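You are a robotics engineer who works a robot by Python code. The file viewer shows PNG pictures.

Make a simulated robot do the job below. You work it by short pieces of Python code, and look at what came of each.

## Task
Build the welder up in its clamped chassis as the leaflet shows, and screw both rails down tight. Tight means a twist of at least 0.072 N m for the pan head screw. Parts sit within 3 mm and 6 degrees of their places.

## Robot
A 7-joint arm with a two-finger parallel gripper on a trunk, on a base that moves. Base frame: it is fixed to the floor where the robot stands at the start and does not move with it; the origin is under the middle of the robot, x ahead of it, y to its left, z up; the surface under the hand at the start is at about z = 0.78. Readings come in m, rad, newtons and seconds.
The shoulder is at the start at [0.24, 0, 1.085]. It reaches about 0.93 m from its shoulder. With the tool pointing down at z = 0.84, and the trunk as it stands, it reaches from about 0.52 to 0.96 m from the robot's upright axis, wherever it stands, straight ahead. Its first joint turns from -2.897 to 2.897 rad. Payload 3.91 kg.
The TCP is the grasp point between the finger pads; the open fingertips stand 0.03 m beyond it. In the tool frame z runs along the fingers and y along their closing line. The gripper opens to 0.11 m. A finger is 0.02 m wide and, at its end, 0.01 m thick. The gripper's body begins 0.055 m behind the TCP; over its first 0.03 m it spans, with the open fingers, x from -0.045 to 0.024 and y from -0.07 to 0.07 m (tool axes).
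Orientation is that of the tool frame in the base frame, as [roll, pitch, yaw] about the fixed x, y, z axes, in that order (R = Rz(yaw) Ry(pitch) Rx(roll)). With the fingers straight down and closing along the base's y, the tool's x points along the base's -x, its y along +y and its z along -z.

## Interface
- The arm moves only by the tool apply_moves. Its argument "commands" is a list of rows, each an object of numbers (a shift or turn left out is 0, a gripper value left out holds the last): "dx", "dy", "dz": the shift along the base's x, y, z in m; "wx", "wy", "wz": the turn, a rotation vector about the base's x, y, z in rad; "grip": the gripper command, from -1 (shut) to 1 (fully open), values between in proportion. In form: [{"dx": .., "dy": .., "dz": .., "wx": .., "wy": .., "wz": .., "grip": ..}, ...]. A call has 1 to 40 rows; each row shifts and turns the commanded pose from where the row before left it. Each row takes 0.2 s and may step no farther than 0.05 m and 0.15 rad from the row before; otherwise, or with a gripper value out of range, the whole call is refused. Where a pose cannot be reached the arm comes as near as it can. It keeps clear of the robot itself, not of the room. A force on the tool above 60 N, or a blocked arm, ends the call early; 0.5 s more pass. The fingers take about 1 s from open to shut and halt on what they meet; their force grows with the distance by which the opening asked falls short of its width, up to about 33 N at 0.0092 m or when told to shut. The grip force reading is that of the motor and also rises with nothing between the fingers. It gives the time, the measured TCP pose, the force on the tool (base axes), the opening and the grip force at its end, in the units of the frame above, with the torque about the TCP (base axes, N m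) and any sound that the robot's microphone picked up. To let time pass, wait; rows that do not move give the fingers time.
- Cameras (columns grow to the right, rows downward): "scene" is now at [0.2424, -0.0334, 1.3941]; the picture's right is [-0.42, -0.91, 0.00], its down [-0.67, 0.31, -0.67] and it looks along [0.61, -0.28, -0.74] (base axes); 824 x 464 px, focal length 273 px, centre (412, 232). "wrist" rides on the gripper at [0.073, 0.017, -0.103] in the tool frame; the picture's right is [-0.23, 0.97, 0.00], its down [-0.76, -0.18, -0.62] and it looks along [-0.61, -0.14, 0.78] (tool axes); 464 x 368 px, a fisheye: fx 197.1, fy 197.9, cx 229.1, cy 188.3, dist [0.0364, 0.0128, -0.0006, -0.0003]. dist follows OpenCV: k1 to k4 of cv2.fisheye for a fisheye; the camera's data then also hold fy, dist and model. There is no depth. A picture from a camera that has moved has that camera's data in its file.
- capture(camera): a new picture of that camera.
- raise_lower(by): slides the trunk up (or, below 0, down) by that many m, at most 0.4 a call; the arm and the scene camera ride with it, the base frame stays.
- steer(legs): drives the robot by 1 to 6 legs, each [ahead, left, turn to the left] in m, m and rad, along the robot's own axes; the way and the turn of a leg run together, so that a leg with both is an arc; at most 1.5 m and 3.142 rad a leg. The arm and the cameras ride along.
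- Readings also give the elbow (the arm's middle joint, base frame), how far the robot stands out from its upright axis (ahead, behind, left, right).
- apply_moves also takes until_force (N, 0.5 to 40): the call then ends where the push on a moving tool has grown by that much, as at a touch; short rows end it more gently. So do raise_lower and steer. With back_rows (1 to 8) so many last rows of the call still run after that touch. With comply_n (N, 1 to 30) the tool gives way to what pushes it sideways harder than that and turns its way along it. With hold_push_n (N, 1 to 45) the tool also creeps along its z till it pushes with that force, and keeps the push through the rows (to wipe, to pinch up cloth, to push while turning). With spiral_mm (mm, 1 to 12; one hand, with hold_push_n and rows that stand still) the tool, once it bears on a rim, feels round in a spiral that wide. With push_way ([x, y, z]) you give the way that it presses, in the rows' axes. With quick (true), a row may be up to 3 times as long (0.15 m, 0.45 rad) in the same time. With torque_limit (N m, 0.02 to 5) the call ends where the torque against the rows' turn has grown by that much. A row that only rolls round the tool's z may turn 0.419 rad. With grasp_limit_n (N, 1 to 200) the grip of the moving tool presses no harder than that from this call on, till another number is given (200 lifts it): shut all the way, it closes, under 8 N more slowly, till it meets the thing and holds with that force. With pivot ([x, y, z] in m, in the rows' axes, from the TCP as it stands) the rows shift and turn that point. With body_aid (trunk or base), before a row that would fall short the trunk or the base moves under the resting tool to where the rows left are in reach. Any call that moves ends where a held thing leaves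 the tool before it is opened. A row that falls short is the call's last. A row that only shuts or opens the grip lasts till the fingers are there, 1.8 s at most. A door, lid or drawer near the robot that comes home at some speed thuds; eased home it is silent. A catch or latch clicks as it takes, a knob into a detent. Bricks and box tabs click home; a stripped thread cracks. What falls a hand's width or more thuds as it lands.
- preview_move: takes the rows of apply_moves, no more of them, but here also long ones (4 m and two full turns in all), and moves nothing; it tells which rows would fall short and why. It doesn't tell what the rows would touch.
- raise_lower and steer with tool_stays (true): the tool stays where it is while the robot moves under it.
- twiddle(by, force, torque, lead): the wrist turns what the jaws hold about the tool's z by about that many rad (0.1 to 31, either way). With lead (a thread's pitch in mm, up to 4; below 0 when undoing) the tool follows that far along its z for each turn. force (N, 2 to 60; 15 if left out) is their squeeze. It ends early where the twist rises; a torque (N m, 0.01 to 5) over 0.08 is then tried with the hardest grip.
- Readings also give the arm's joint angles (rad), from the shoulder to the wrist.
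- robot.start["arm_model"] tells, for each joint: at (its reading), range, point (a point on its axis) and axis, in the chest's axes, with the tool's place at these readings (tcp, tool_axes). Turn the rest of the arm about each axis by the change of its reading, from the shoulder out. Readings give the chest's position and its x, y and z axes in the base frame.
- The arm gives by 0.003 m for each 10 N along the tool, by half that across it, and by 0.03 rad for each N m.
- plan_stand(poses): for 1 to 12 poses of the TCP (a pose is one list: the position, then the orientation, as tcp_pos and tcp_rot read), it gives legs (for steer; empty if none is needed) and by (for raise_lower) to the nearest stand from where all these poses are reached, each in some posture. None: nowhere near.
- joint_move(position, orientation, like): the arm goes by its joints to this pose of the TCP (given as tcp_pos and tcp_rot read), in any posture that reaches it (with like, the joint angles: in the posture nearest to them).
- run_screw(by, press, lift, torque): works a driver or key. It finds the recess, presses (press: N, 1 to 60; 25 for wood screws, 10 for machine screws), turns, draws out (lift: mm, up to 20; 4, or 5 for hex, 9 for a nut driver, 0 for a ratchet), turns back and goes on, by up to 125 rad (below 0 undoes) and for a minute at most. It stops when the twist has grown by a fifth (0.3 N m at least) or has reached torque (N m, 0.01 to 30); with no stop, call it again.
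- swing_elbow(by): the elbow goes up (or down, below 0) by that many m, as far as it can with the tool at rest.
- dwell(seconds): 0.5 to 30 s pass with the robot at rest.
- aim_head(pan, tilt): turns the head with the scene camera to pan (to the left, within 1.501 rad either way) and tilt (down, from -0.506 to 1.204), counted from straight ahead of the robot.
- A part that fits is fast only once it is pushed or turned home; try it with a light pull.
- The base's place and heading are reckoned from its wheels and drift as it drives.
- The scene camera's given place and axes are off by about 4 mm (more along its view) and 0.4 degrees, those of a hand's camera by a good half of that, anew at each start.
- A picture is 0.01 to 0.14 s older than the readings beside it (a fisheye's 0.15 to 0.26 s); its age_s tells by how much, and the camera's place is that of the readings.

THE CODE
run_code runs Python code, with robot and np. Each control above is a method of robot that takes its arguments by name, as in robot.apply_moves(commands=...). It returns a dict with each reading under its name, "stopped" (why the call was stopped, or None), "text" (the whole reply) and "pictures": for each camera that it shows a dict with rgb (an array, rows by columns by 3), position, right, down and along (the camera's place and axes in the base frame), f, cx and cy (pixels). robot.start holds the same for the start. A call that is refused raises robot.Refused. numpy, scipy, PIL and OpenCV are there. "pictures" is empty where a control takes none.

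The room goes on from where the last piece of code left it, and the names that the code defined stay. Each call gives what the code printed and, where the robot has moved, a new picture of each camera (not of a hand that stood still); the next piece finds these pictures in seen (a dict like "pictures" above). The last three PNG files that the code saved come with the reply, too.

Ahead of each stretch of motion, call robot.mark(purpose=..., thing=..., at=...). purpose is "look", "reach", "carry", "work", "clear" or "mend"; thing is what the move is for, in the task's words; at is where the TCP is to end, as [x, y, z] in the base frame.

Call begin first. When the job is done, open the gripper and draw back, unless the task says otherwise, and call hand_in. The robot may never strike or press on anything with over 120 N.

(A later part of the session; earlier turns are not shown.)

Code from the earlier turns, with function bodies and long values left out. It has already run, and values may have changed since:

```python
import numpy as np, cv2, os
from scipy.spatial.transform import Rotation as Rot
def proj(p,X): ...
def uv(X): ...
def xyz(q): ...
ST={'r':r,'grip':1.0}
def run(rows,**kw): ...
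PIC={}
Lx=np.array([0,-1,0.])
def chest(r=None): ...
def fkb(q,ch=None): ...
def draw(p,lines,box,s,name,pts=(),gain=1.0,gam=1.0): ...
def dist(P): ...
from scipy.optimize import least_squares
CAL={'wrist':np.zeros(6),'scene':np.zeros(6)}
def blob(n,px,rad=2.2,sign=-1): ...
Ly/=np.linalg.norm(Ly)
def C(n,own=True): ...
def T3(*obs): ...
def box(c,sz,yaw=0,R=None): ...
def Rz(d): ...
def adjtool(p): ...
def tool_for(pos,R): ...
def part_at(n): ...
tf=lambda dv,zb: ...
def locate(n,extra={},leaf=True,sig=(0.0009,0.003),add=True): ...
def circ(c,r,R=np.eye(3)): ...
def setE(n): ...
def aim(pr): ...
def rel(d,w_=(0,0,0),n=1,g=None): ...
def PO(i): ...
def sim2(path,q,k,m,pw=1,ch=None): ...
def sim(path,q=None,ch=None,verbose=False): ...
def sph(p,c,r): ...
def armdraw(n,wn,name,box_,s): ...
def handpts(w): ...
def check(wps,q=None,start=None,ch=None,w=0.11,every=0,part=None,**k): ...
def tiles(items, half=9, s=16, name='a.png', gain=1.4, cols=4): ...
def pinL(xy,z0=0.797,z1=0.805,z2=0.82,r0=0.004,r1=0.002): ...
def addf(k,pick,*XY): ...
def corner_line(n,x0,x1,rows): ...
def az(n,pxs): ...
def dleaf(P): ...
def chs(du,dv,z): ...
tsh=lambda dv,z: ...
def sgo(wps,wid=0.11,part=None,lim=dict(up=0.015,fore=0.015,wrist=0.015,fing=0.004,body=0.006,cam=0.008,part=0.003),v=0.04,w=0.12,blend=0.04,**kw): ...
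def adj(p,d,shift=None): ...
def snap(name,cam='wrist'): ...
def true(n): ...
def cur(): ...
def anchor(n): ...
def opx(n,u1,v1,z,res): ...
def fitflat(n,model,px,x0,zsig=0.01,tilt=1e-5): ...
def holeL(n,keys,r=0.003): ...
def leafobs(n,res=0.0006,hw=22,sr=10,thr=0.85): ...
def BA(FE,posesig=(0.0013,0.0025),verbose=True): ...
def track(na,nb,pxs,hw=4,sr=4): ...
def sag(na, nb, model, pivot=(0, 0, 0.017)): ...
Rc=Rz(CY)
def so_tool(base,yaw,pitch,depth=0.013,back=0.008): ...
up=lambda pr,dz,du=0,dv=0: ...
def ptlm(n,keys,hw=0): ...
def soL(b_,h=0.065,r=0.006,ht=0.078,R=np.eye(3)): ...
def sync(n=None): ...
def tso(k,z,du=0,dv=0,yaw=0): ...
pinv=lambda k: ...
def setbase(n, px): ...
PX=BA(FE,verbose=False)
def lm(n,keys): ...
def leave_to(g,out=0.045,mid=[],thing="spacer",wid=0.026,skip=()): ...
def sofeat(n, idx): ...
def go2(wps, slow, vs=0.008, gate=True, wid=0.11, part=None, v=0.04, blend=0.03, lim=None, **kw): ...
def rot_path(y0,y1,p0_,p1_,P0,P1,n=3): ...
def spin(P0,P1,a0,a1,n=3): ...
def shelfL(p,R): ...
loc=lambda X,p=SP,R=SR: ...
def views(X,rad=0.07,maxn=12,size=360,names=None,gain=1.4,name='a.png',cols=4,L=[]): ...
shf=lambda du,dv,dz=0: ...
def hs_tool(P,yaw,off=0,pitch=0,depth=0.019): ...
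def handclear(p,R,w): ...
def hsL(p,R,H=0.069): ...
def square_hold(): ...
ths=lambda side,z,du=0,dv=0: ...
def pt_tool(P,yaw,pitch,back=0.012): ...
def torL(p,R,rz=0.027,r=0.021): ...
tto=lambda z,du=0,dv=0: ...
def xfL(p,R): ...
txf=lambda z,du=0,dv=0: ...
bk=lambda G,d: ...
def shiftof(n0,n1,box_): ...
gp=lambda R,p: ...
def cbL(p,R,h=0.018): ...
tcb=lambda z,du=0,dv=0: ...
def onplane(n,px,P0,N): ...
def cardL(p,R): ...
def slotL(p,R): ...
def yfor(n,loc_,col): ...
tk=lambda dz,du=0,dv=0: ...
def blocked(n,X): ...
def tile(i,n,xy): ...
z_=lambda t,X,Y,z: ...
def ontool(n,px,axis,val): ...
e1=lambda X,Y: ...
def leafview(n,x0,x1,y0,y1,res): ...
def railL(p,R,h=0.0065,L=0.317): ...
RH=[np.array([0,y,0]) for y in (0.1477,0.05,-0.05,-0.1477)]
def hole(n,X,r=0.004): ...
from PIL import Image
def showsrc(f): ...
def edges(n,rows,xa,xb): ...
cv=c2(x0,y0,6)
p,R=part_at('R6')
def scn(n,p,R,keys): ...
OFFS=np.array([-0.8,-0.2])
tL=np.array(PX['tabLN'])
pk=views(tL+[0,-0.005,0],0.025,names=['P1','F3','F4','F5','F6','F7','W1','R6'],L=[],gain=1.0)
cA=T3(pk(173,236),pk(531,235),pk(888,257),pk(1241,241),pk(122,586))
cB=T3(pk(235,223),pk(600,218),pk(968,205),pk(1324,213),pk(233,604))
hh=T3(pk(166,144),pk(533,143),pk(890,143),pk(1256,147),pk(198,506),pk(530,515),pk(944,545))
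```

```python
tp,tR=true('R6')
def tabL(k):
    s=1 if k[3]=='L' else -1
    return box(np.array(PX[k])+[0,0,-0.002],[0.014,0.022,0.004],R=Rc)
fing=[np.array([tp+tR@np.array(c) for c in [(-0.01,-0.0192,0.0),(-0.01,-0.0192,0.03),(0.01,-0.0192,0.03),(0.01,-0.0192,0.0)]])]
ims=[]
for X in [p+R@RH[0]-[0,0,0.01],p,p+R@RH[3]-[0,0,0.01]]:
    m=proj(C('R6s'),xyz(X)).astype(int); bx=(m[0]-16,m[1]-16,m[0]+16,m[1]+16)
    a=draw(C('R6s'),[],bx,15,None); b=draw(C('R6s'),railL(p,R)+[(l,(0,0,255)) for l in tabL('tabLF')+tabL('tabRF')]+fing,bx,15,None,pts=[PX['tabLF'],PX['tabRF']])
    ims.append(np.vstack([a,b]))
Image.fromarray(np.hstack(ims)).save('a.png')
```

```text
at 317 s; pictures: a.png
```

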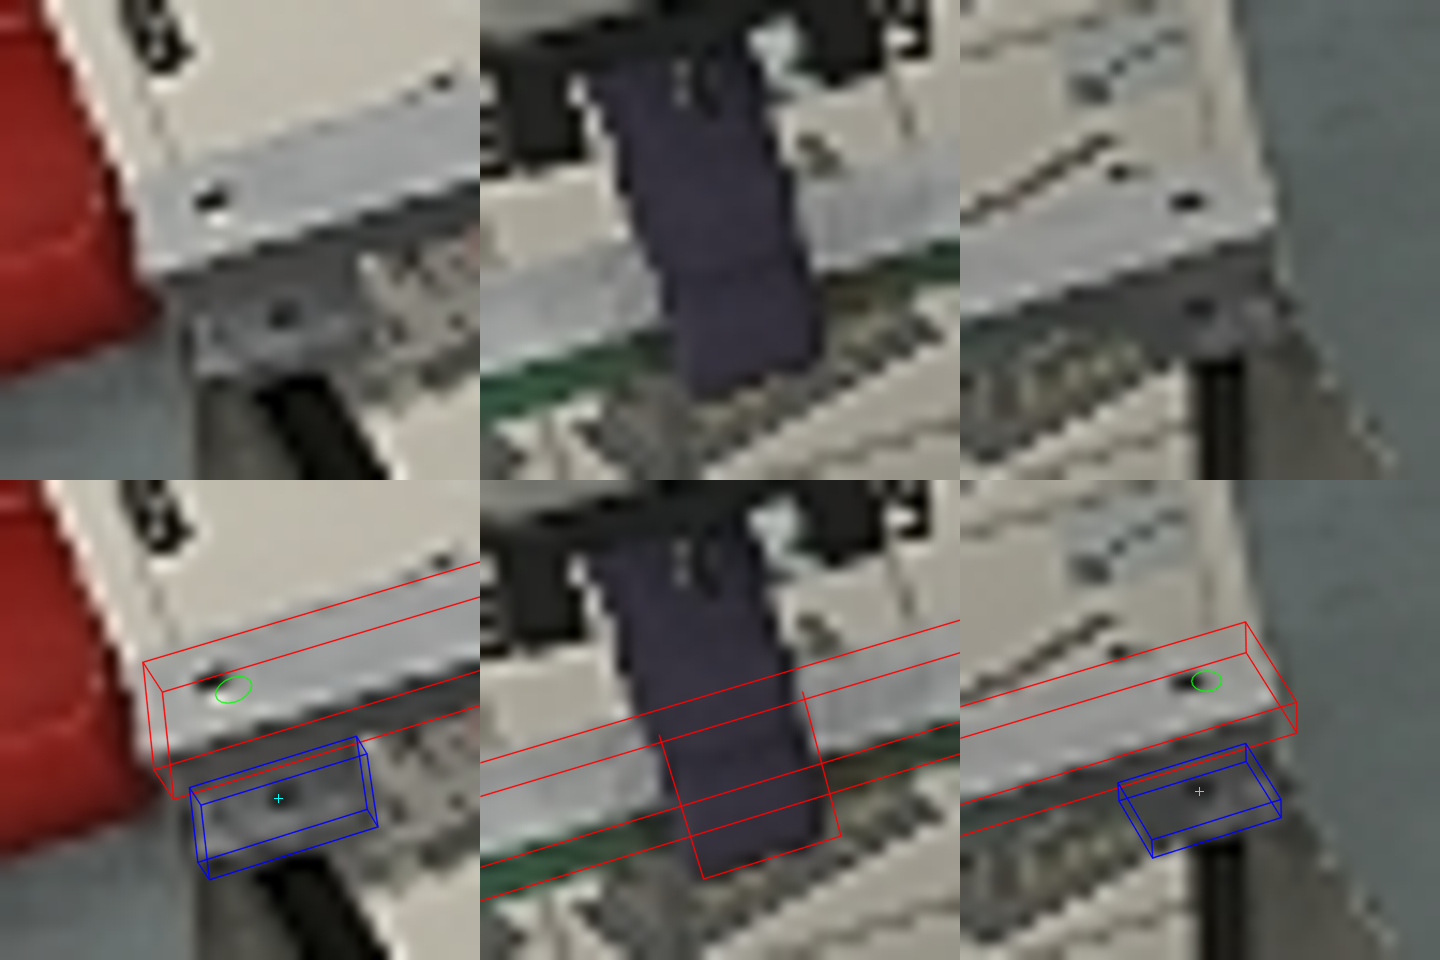

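```python
ob=leafobs('R6s',thr=0.75)
e=np.array([np.array(v_)-proj(C('R6s'),xyz(PX[k])) for k,v_ in ob.items()]); print(len(e),e.mean(0),e.std(0))
for (k,v_),ee in list(zip(ob.items(),e))[::3]: print(k,PX[k],np.round(ee,2))
T3(('R6',blob('R6',(204.4,96.9),5,-1)[1:]),('R6s',(315.76,232.58)))
# capacitor top
cw=blob('R6',(169.5,71.5),13,1); cs=blob('R6s',cv(467,640),6,1); print(cw,cs)
T3(('R6',cw[1:]),('R6s',cs[1:]))
for k in ['boltLN','jigLN','jigRN','so1b','so2b','so3b','so4b','drvtip']: print(k,proj(C('R6s'),xyz(PX[k])))
draw(C('R6s'),[],(260,240,450,370),7,'a.png',pts=[PX[k] for k in ['boltLN','jigLN','jigRN','tabLN','tabRN','drvtip']],gain=1.3)
print(CAL)
```

```text
58 [ 0.103  -0.0084] [0.1333 0.1287]
leafa1 [ 1.0445 -0.132   1.0128] [ 0.23 -0.01]
leafa5 [ 0.9532 -0.3314  0.8578] [ 0.06 -0.06]
leafa9 [ 1.0265 -0.1019  0.982 ] [ 0.14 -0.07]
leafa13 [ 0.9477 -0.2266  0.8473] [ 0.1  -0.09]
leafa18 [ 1.0216 -0.1573  0.9735] [ 0.18 -0.06]
leafa27 [ 1.0127 -0.0623  0.9576] [0.2 0. ]
leafa43 [ 0.9428 -0.1011  0.8384] [0.14 0.06]
leafa49 [ 1.0376 -0.0558  1.0009] [ 0.12 -0.1 ]
leafa52 [ 0.9681 -0.1374  0.8816] [0.41 0.49]
leafa58 [ 0.9897 -0.1201  0.9188] [ 0.07 -0.23]
leafb3 [ 0.9971 -0.1968  0.9319] [ 0.09 -0.04]
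leafb6 [ 0.9987 -0.0546  0.9342] [0.15 0.02]
leafb9 [ 0.9531 -0.3319  0.8577] [ 0.07 -0.05]
leafb19 [ 0.9964 -0.3787  0.9333] [ 0.04 -0.07]
leafb25 [ 1.0273 -0.1816  0.9831] [0.06 0.01]
leafb43 [ 0.9654 -0.3842  0.8795] [0.17 0.35]
leafc3 [ 0.9482 -0.2264  0.8481] [ 0.05 -0.12]
leafc7 [ 0.9624 -0.1428  0.8719] [ 0.15 -0.01]
leafc12 [ 0.9576 -0.2817  0.8648] [-0.11 -0.27]
leafc22 [ 0.9625 -0.1002  0.8713] [0.1  0.01]
[ 0.8377 -0.1884  1.048 ] [[-0.34, -0.68], [0.21, -0.13]]
('R6', np.float64(169.30394687929402), np.float64(70.7806546230205)) ('R6s', np.float64(318.13640089340527), np.float64(268.16740871873117))
[ 0.8008 -0.1669  0.9775] [[0.23, 0.5], [-0.25, 0.1]]
boltLN [350.3142 332.5575]
jigLN [299.6597 358.7246]
jigRN [433.0316 303.1372]
so1b [254.45  336.331]
so2b [237.2714 342.8261]
so3b [219.5328 349.533 ]
so4b [201.2063 356.4622]
drvtip [370.6195 366.2531]
{'wrist': array([ 0.0037,  0.0005, -0.0056, -0.0014,  0.0013, -0.0002]), 'scene': array([ 0.0018,  0.0003,  0.0033, -0.0016,  0.0084,  0.0077])}
at 317 s; pictures: a.png
```

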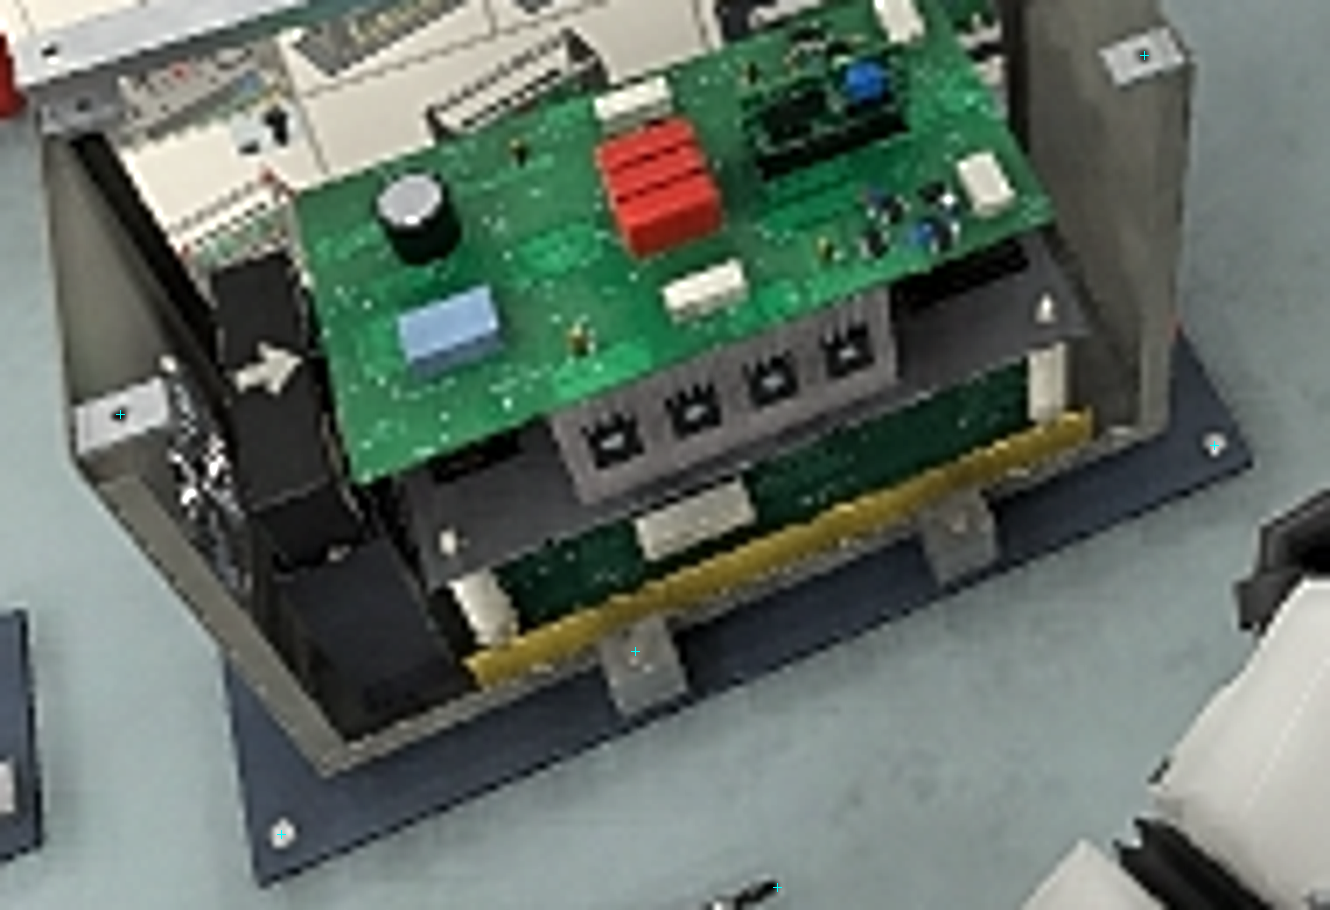

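```python
def fitrail(nw,ns,p0,R0,hw,hs,soff,E=None,L=(0.1477,0.05)):
    tp,tR=true(nw)
    def pose(x): return p0+x[:3],Rot.from_rotvec(x[3:6]).as_matrix()@R0
    def fn(x):
        p,R=pose(x); r=[]
        H=[np.array([0,s*l,0]) for s,l in ((1,L[0]+x[6]),(1,L[1]+x[7]),(-1,L[1]+x[7]),(-1,L[0]+x[6]))]
        dw=x[8:11]
        r+=list((proj(C(nw),xyz(p+dw+R@H[1]))-hw)/0.3)
        for h,o in zip(H,hs):
            if o is not None: r+=list((proj(C(ns),xyz(p+R@h))+soff-o)/0.25)
        # centred and square between the fingers
        q=tR.T@(p+dw-tp); r.append((q[1]+0.0002)/0.0003); r.append((q[2]-0.0230)/0.001)
        a=tR.T@R[:,1]; r.append((a[1]-0.002)/0.003); r.append(a[2]/0.006); r.append((tR.T@R[:,0])[2]/0.003)
        r+=list(dw/0.0005)+[x[6]/0.0005,x[7]/0.0004]
        return np.array(r)
    s=least_squares(fn,np.zeros(11),x_scale=1e-3); p,R=pose(s.x); cov=np.linalg.inv(s.jac.T@s.jac)
    print('x mm',np.round(s.x*1000,1),'sd',np.round(np.sqrt(np.diag(cov))*1000,1),'res',np.round(s.fun,1))
    print('centre',p,'ends',p+R@RH[0],p+R@RH[3],'yaw %.2f'%np.degrees(np.arctan2(R[1,0],R[0,0])))
    return p,R
hs=[np.array(x) for x in [(266.67,246.86),(315.76,232.58),(361.48,219.0),(401.7,207.0)]]
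pf,Rf=fitrail('R6','R6s',p,R,np.array(blob('R6',(204.4,96.9),5,-1)[1:]),hs,np.array([0.1,-0.08]))
print(PX['tabLF'],PX['tabRF'])
```

```text
x mm [ 0.1  2.1  1.4  5.8  0.4  0.2 -0.3 -0.2 -0.1 -0.9  0. ] sd [0.4 0.3 0.5 3.4 3.  2.5 0.3 0.3 0.4 0.3 0.5] res [-0.1 -0.7  0.6  0.4  0.4 -0.5 -0.6 -0.1  1.4 -0.3 -0.  -0.6 -0.  -1.4 -0.  -0.2 -1.7  0.  -0.7 -0.6]
centre [ 0.8373 -0.2377  1.0476] ends [ 0.839  -0.09    1.0482] [ 0.8356 -0.3854  1.047 ] yaw -0.65
[ 0.8366 -0.0902  1.0257] [ 0.834  -0.385   1.0251]
at 317 s; pictures: none, as the robot has not moved
```

```python
anchor('R6'); tp,tR=true('R6')
ST['held']=(tR.T@(pf-tp),tR.T@Rf)
Rg=Rz(0.15)@Rot.from_rotvec([-0.002,0.003,0]).as_matrix()@Rf
G=tool_for([0.8353,-0.2375,1.027],Rg); print(G[0]-tp)
r0=np.array(ST['r']['tcp_pos'])
r=go2([up(G,0.016)],[up(G,-0.002)],vs=0.003,gate=False,wid=0.02,v=0.004,until_force=3)
print(uv(np.array(r['tcp_pos']))-uv(r0))
sync('R7'); snap('R7s','scene'); locate('R7',add=False); p,R=part_at('R7'); print(p,p+R@RH[0],p+R@RH[3])
```

```text
[-0.0019  0.0002 -0.0206]
rows 8 min {'up': 0.213, 'fore': 0.185, 'wrist': 0.214, 'fing': 0.041, 'body': 0.103, 'cam': 0.119} maxerr 0.0001 qend [ 1.18  1.77 -1.47  2.01 -1.35  1.58 -0.72] el [ 0.571 -0.485  1.244]
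t 319.9 tcp [ 0.8329 -0.2383  1.0502] ypr [-90.4    0.06   0.21] F [ 0.4 -0.7 -1.1] T [0.02 0.02 0.01] w 0.0183 ff 33.1 stop stopped in row 9: the force on the tool changed by as much as was asked; the commanded pose now lies on the row's line, as far along as the tool got
   q [1.18, 1.773, -1.47, 2.004, -1.349, 1.576, -0.716] elbow [ 0.5691 -0.4851  1.2419] trunk [-0.685, -0.003]
   >> joints allow a turn about the tool's z of: [3.84, -2.269]
   >> stops so far: 1
   >> stopped in row 9: the force on the tool changed by as much as was asked; the commanded pose now lies on the row's line, as far along as the tool got
[-0.0052 -0.0005 -0.0164]
R7 leaf 45 rms 0.07 {}
   tool [ 0.8344 -0.2384  1.0504] [-90.38   0.15   0.3 ] corr mm [-0.7  0.1  0.2] deg [-0.03 -0.14  0.02] 
[ 0.8344 -0.236   1.028 ] [ 0.8357 -0.0884  1.0288] [ 0.8332 -0.3837  1.0272]
at 320 s; pictures: scene, wrist
```

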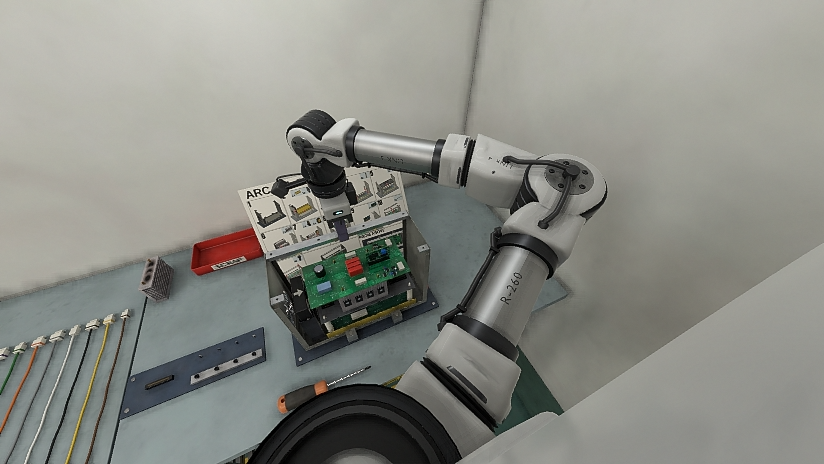

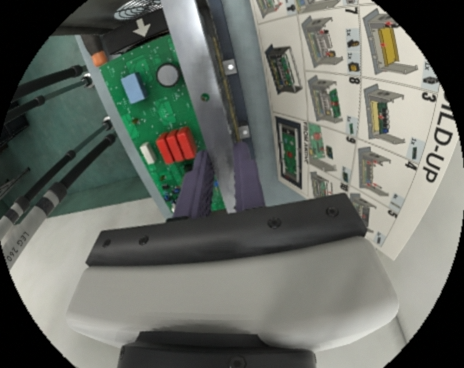

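```python
def endsview(ns,p,R,keys,name='a.png',s=15,h=16):
    ims=[]
    for X in [p+R@RH[0],p,p+R@RH[3]]:
        m=proj(C(ns),xyz(X)).astype(int); bx=(m[0]-h,m[1]-h,m[0]+h,m[1]+h)
        a=draw(C(ns),[],bx,s,None); b=draw(C(ns),railL(p,R)+[(l,(0,0,255)) for k in keys for l in tabL(k)],bx,s,None,pts=[PX[k] for k in keys])
        ims.append(np.vstack([a,b]))
    Image.fromarray(np.hstack(ims)).save(name)
endsview('R7s',p,R,['tabLF','tabRF'])
OFFS=np.array([0,0.]); scn('R7s',p,R,['tabRN','tabLN'])
print(blob('R7',(204.4,96.9),5,-1))
for k in ['tabLF','tabRF']: print(proj(C('R7s'),xyz(np.array(PX[k])+[0,0,0.0015])))
```

```text
tabRN [422.84 247.27] [-0.08 -0.2 ]
tabLN [276.6  298.83] [-0.03  0.08]
[0.     0.1477 0.    ] [270.57 253.77] [ 1.01 -0.62]
[0.   0.05 0.  ] [318.19 239.16] [ 0.7  -0.62]
[ 0.   -0.05  0.  ] [363.01 225.39] [ 0.86 -0.76]
[ 0.     -0.1477  0.    ] [402.76 213.18] [ 0.72 -0.82]
('R7', np.float64(204.87214145006394), np.float64(96.46294648422582))
[270.7437 254.2838]
[402.3818 213.778 ]
at 320 s; pictures: a.png
```

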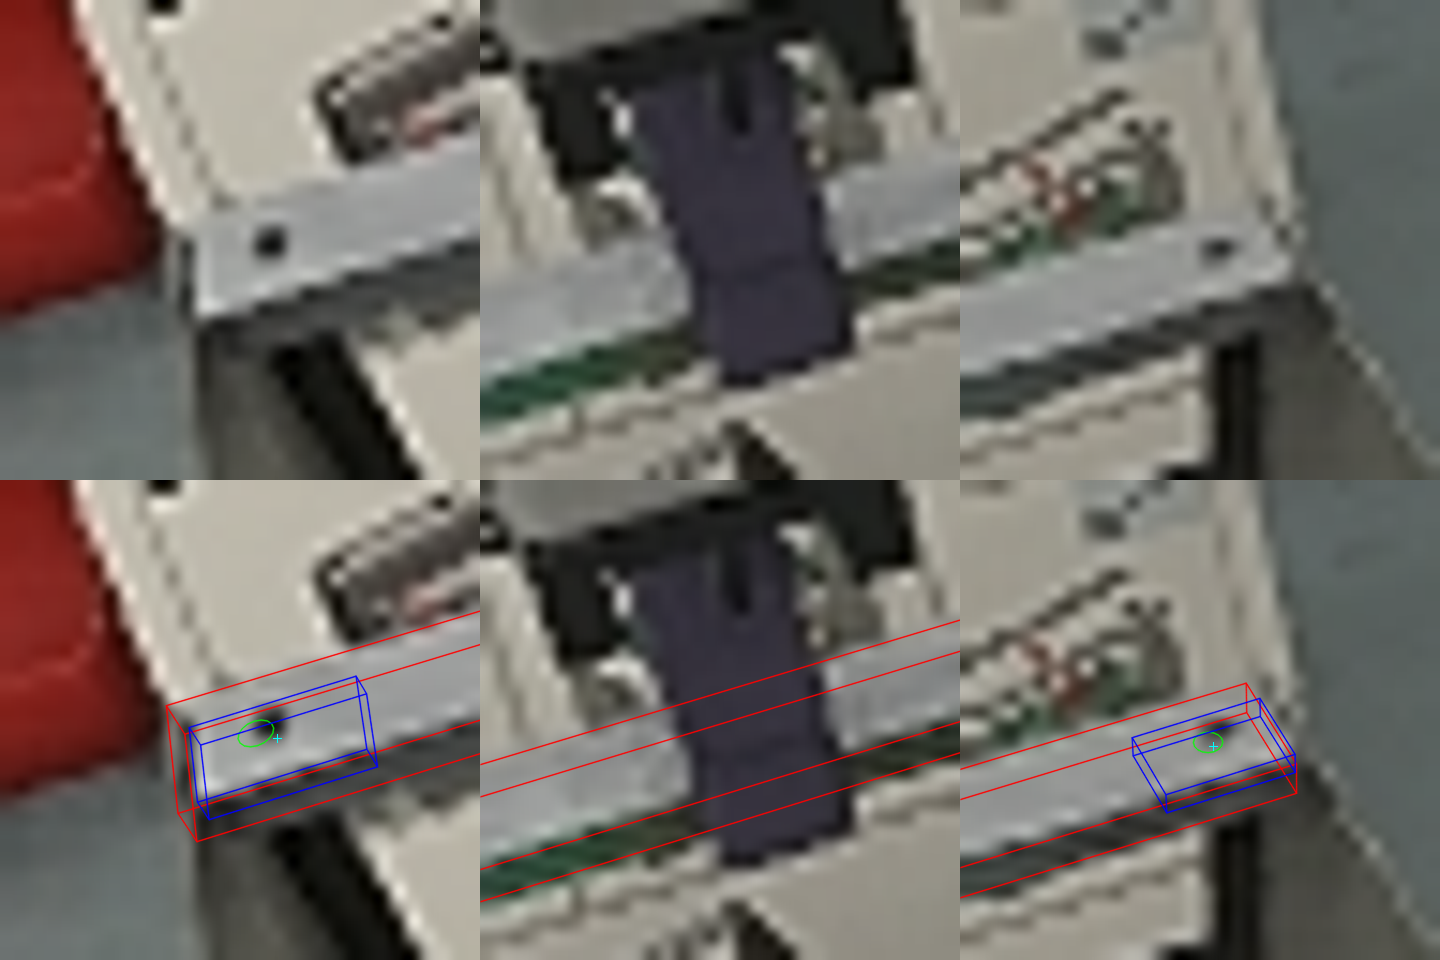

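```python
ST['cmd']=None
r=run(rel([0,0,-0.0035],n=3),until_force=4); ST['cmd']=None
sync('R8'); snap('R8s','scene'); locate('R8',add=False); p,R=part_at('R8'); print(p,p+R@RH[0],p+R@RH[3])
scn('R8s',p,R,['tabRN','tabLN'])
endsview('R8s',p,R,['tabLF','tabRF'])
```

```text
t 320.7 tcp [ 0.8343 -0.2385  1.0484] ypr [-90.4    0.06   0.21] F [ 0.4 -0.3  2. ] T [-0.01  0.05 -0.01] w 0.0183 ff 33.2 stop None
   q [1.178, 1.77, -1.471, 2.005, -1.353, 1.574, -0.716] elbow [ 0.5691 -0.4851  1.2419] trunk [-0.685, -0.003]
   >> joints allow a turn about the tool's z of: [3.84, -2.269]
   >> stops so far: 1
R8 leaf 47 rms 0.06 {}
   tool [ 0.8347 -0.2381  1.0493] [-90.43   0.17   0.21] corr mm [-1.4 -0.4 -0. ] deg [-0.07 -0.07 -0.03] 
[ 0.8346 -0.2358  1.0269] [ 0.836  -0.0881  1.0276] [ 0.8332 -0.3834  1.0261]
tabRN [422.77 247.52] [-0.12  0.06]
tabLN [276.6  298.82] [-0.04  0.11]
[0.     0.1477 0.    ] [270.8  254.16] [ 1.16 -0.5 ]
[0.   0.05 0.  ] [318.33 239.5 ] [ 0.87 -0.58]
[ 0.   -0.05  0.  ] [362.92 225.98] [ 0.86 -0.51]
[ 0.     -0.1477  0.    ] [402.53 213.75] [ 0.63 -0.59]
at 321 s; pictures: scene, wrist, a.png
```

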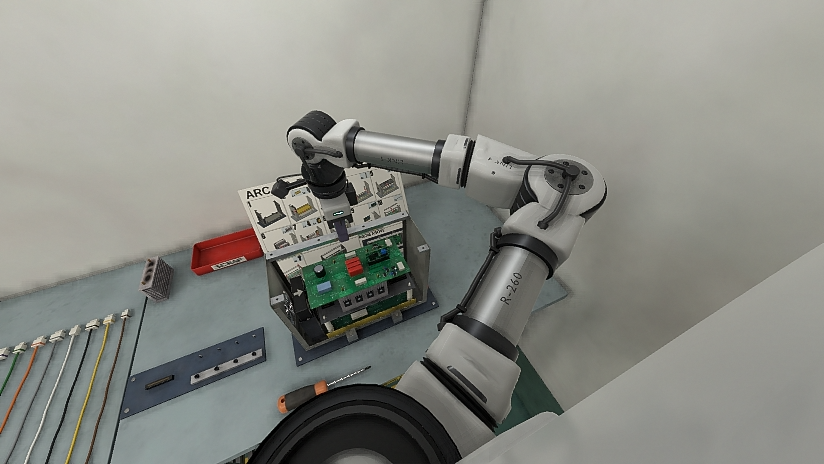

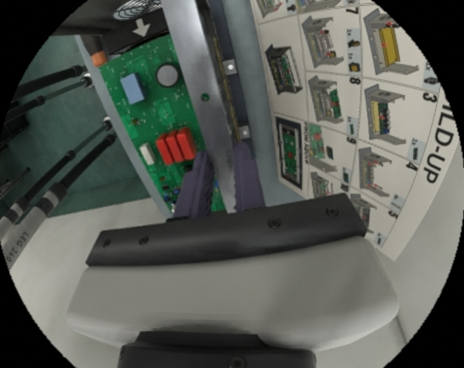

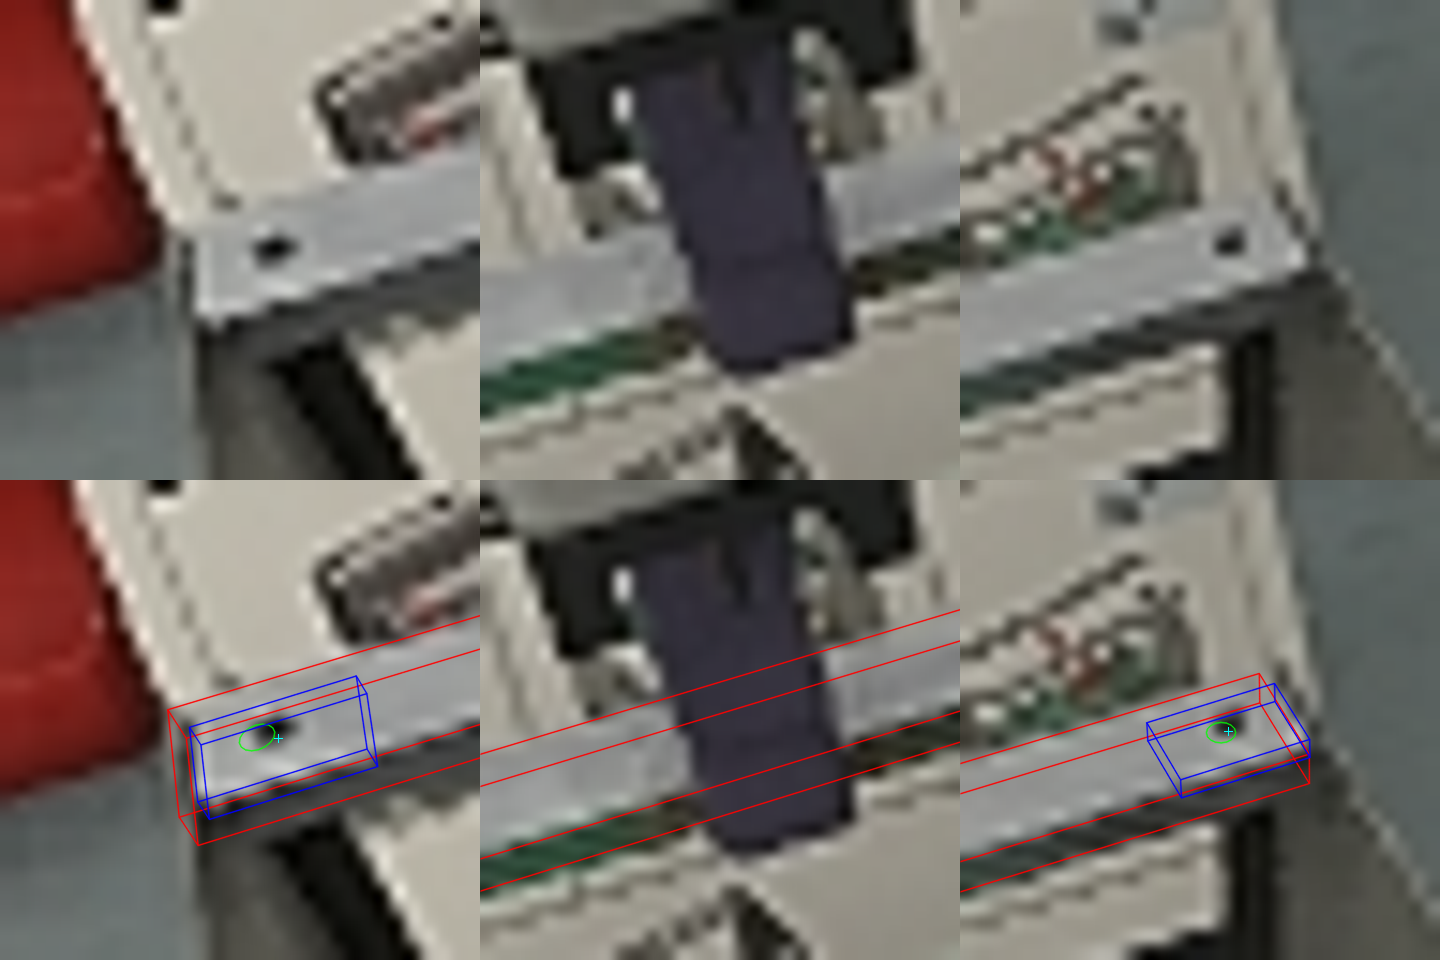

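```python
R2P=np.array([1.162,-0.297,0.786]); 
pk=views([1.155,-0.16,0.785],0.12,maxn=12,L=railL(R2P,Rz(3.5)))
pk2=views([1.17,-0.45,0.785],0.14,maxn=12,L=railL(R2P,Rz(3.5)),name='b.png')
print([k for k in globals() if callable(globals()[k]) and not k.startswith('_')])
print(ST['r']['text'])
```

```text
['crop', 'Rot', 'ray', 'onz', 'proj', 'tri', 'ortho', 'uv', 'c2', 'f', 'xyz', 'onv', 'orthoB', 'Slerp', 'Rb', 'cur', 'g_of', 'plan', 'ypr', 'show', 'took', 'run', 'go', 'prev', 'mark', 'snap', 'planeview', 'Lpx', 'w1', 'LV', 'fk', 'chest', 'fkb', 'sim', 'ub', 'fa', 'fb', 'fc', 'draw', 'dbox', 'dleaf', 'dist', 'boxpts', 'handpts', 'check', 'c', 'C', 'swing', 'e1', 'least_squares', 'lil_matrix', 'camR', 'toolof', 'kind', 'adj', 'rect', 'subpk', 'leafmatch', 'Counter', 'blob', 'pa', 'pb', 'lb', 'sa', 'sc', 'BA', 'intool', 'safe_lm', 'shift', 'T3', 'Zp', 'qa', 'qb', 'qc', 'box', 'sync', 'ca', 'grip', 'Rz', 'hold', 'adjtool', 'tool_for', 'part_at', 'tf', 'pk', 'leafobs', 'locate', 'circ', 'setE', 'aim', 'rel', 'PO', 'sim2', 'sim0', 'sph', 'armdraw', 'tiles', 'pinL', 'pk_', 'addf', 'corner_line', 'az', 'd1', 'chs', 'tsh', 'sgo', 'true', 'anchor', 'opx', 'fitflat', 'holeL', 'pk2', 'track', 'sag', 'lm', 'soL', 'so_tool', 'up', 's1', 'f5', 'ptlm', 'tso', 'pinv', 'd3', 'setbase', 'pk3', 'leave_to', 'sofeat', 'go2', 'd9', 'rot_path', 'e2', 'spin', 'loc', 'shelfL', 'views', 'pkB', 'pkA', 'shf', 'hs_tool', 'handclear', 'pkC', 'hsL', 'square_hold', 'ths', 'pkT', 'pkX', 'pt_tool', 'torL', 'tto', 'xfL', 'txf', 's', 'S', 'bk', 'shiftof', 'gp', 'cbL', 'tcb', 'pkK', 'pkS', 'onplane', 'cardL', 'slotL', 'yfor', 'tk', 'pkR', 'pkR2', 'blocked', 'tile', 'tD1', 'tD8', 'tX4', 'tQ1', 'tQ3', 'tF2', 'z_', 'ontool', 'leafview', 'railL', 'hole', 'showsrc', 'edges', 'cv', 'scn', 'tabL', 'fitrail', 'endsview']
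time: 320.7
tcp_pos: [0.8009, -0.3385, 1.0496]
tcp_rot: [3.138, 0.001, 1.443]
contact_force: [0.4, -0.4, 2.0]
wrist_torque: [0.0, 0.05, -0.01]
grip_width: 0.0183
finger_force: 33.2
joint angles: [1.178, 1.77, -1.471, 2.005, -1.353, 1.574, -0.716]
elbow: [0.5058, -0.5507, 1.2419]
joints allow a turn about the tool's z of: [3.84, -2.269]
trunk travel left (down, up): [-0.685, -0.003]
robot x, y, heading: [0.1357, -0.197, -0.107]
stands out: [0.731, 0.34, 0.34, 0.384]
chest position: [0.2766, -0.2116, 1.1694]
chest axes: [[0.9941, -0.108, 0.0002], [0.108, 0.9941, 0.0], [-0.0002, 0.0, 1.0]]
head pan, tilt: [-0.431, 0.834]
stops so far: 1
at 321 s; pictures: a.png, b.png
```

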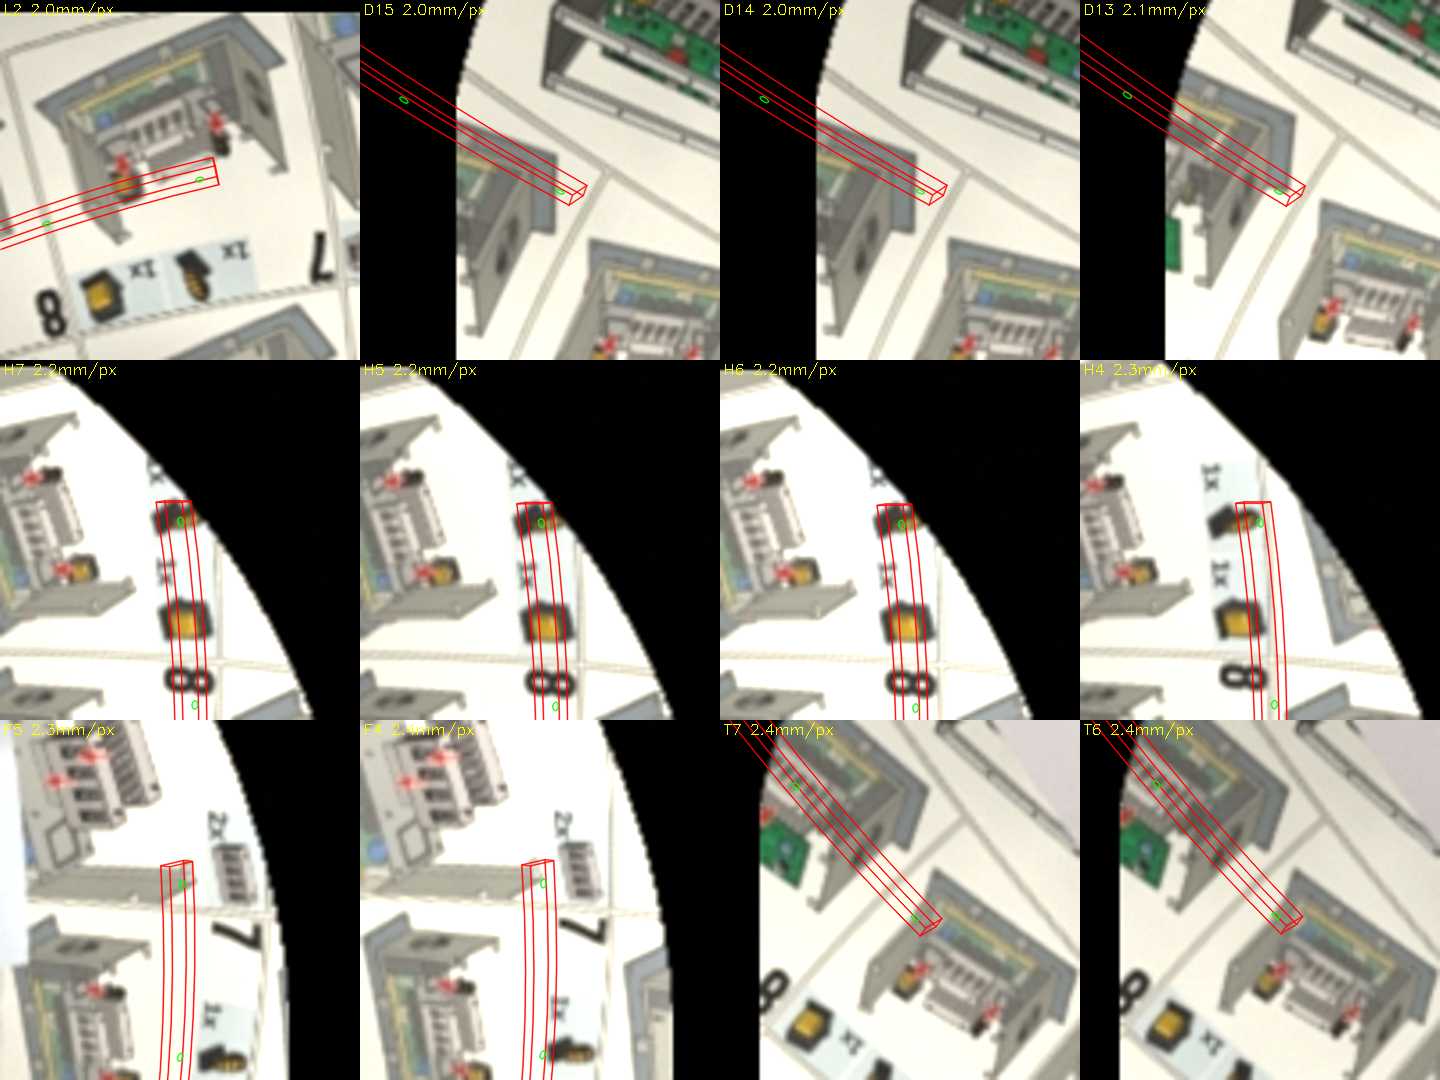

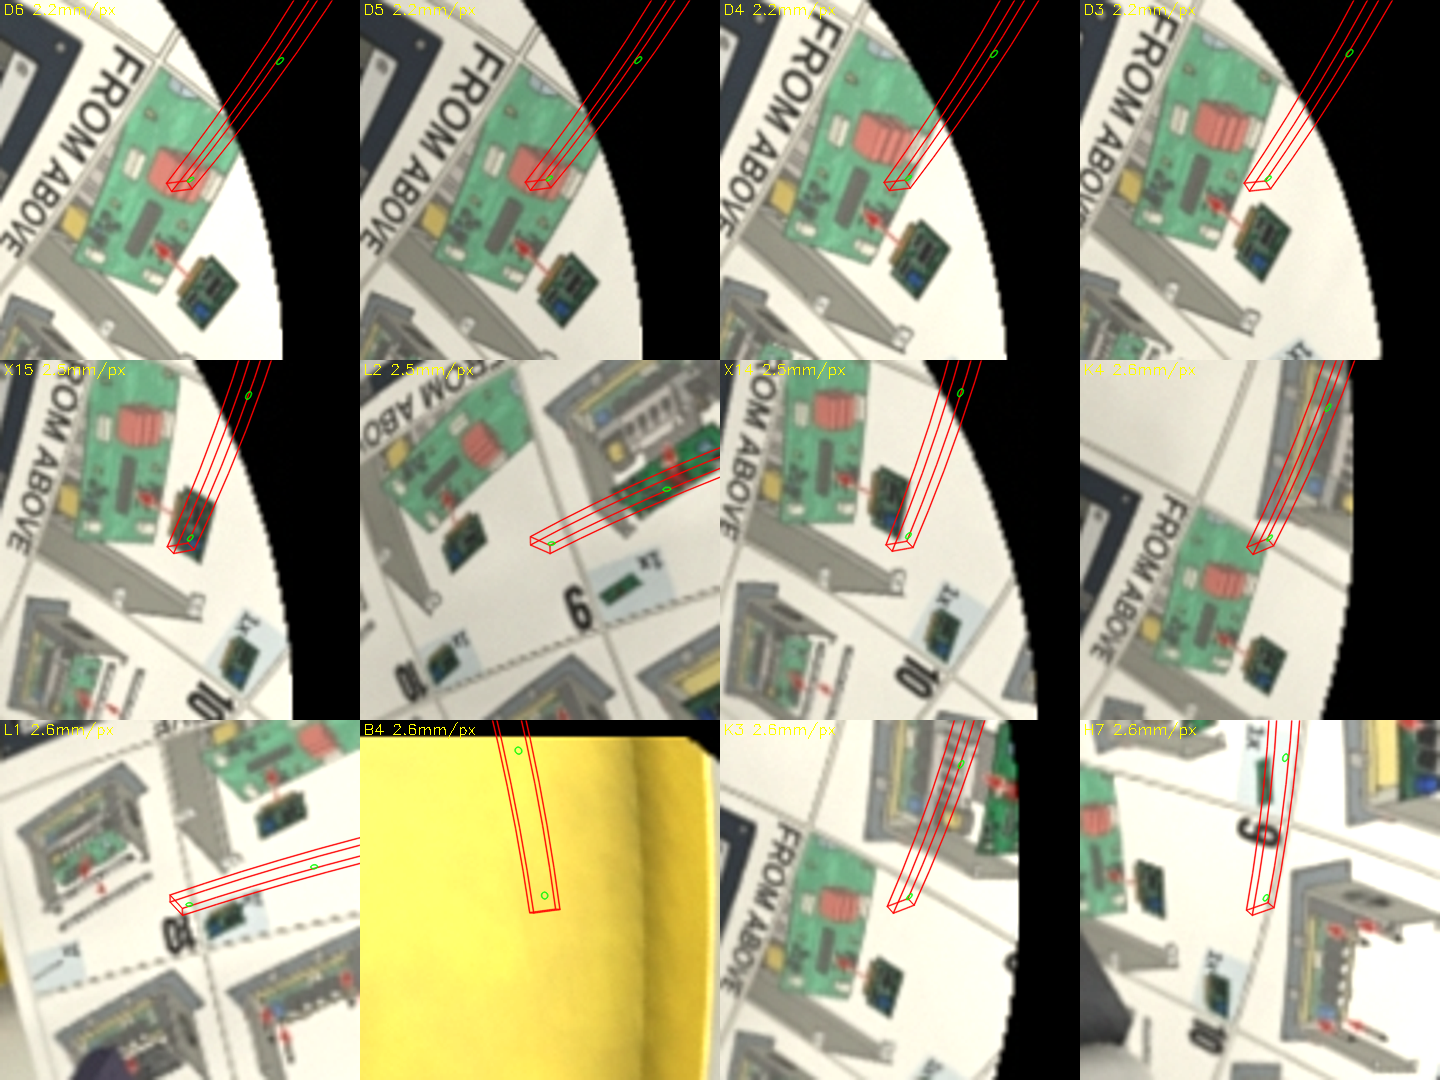

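```python
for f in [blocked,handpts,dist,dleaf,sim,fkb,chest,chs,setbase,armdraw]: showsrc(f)
def free(X):
    out=[]
    for n in PIC:
        try: c_=uv(C(n)['position'])
        except: continue
        P=np.linspace(c_,np.array(X),200)
        # leaflet plane
        N=np.cross(Lx,Ly); s=(P-PX['leafa1'])@N; i=np.where(np.sign(s[1:])!=np.sign(s[:-1]))[0]
        if len(i) and -0.47<P[i[0]][1]<-0.03 and P[i[0]][2]<1.06: continue
        out.append(n)
    return out
for X in ([1.152,-0.145,0.785],[1.16,-0.25,0.785],[1.168,-0.40,0.785],[1.172,-0.45,0.785]): print(X,free(X))
```

```text
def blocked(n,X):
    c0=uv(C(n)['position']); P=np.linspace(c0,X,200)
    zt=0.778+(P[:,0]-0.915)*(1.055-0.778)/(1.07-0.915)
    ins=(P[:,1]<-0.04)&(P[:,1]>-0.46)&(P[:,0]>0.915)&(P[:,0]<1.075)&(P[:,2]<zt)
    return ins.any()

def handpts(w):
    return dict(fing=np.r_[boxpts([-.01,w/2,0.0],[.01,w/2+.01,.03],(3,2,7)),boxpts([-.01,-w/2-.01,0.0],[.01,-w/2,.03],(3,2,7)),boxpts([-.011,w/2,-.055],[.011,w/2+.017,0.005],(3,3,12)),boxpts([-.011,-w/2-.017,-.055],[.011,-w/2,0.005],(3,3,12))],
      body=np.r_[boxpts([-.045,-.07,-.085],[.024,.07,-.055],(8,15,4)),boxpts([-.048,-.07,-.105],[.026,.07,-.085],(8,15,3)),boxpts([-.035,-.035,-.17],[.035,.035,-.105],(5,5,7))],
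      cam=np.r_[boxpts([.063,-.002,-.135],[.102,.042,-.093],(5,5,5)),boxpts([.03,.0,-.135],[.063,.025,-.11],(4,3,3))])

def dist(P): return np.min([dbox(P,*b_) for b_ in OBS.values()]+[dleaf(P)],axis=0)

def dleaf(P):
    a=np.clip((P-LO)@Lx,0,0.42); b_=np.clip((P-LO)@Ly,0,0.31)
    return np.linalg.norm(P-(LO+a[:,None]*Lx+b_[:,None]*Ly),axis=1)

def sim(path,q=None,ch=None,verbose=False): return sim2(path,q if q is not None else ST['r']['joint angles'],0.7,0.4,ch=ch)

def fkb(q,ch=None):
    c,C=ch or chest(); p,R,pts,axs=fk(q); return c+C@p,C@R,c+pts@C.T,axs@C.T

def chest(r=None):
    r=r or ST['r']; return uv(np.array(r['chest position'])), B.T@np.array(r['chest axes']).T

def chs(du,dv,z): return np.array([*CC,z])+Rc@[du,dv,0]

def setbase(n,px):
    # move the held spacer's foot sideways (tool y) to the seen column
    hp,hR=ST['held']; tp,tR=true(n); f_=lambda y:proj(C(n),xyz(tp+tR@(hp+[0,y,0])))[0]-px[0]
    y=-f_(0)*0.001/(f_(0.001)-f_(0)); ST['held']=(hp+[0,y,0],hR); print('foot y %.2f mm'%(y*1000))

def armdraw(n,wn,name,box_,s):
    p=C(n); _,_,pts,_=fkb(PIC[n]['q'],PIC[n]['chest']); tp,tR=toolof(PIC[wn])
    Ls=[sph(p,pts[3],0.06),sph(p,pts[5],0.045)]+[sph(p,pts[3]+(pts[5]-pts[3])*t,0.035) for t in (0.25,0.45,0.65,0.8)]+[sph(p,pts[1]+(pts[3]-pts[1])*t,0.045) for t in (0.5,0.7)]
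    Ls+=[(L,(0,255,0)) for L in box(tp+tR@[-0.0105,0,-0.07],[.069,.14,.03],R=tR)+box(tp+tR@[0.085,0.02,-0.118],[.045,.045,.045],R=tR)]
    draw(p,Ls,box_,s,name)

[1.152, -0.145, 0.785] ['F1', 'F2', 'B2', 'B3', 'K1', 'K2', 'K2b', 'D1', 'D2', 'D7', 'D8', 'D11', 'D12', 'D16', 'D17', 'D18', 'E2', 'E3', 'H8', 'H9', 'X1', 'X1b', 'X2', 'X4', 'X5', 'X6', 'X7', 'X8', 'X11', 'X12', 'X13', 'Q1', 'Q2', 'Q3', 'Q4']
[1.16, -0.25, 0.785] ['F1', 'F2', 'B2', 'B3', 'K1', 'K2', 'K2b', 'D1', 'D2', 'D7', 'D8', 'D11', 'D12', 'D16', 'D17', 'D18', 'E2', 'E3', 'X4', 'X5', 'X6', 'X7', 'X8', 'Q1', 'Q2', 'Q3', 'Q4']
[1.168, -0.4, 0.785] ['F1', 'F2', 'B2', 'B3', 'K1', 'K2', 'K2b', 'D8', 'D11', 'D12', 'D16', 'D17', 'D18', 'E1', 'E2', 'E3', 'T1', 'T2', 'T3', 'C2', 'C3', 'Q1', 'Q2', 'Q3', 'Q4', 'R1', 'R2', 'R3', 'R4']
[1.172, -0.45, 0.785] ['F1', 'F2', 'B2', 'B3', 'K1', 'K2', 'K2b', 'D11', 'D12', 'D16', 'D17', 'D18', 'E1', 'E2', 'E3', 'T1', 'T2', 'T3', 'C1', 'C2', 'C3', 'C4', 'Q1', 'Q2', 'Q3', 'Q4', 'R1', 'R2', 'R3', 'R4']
at 321 s; pictures: none, as the robot has not moved
```

```python
pk=views([1.155,-0.2,0.785],0.16,maxn=12,L=[],names=free([1.16,-0.25,0.785]))
pk2=views([1.17,-0.42,0.785],0.16,maxn=12,L=[],name='b.png',names=free([1.172,-0.45,0.785])+['S1'])
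```

```text
at 321 s; pictures: a.png, b.png
```

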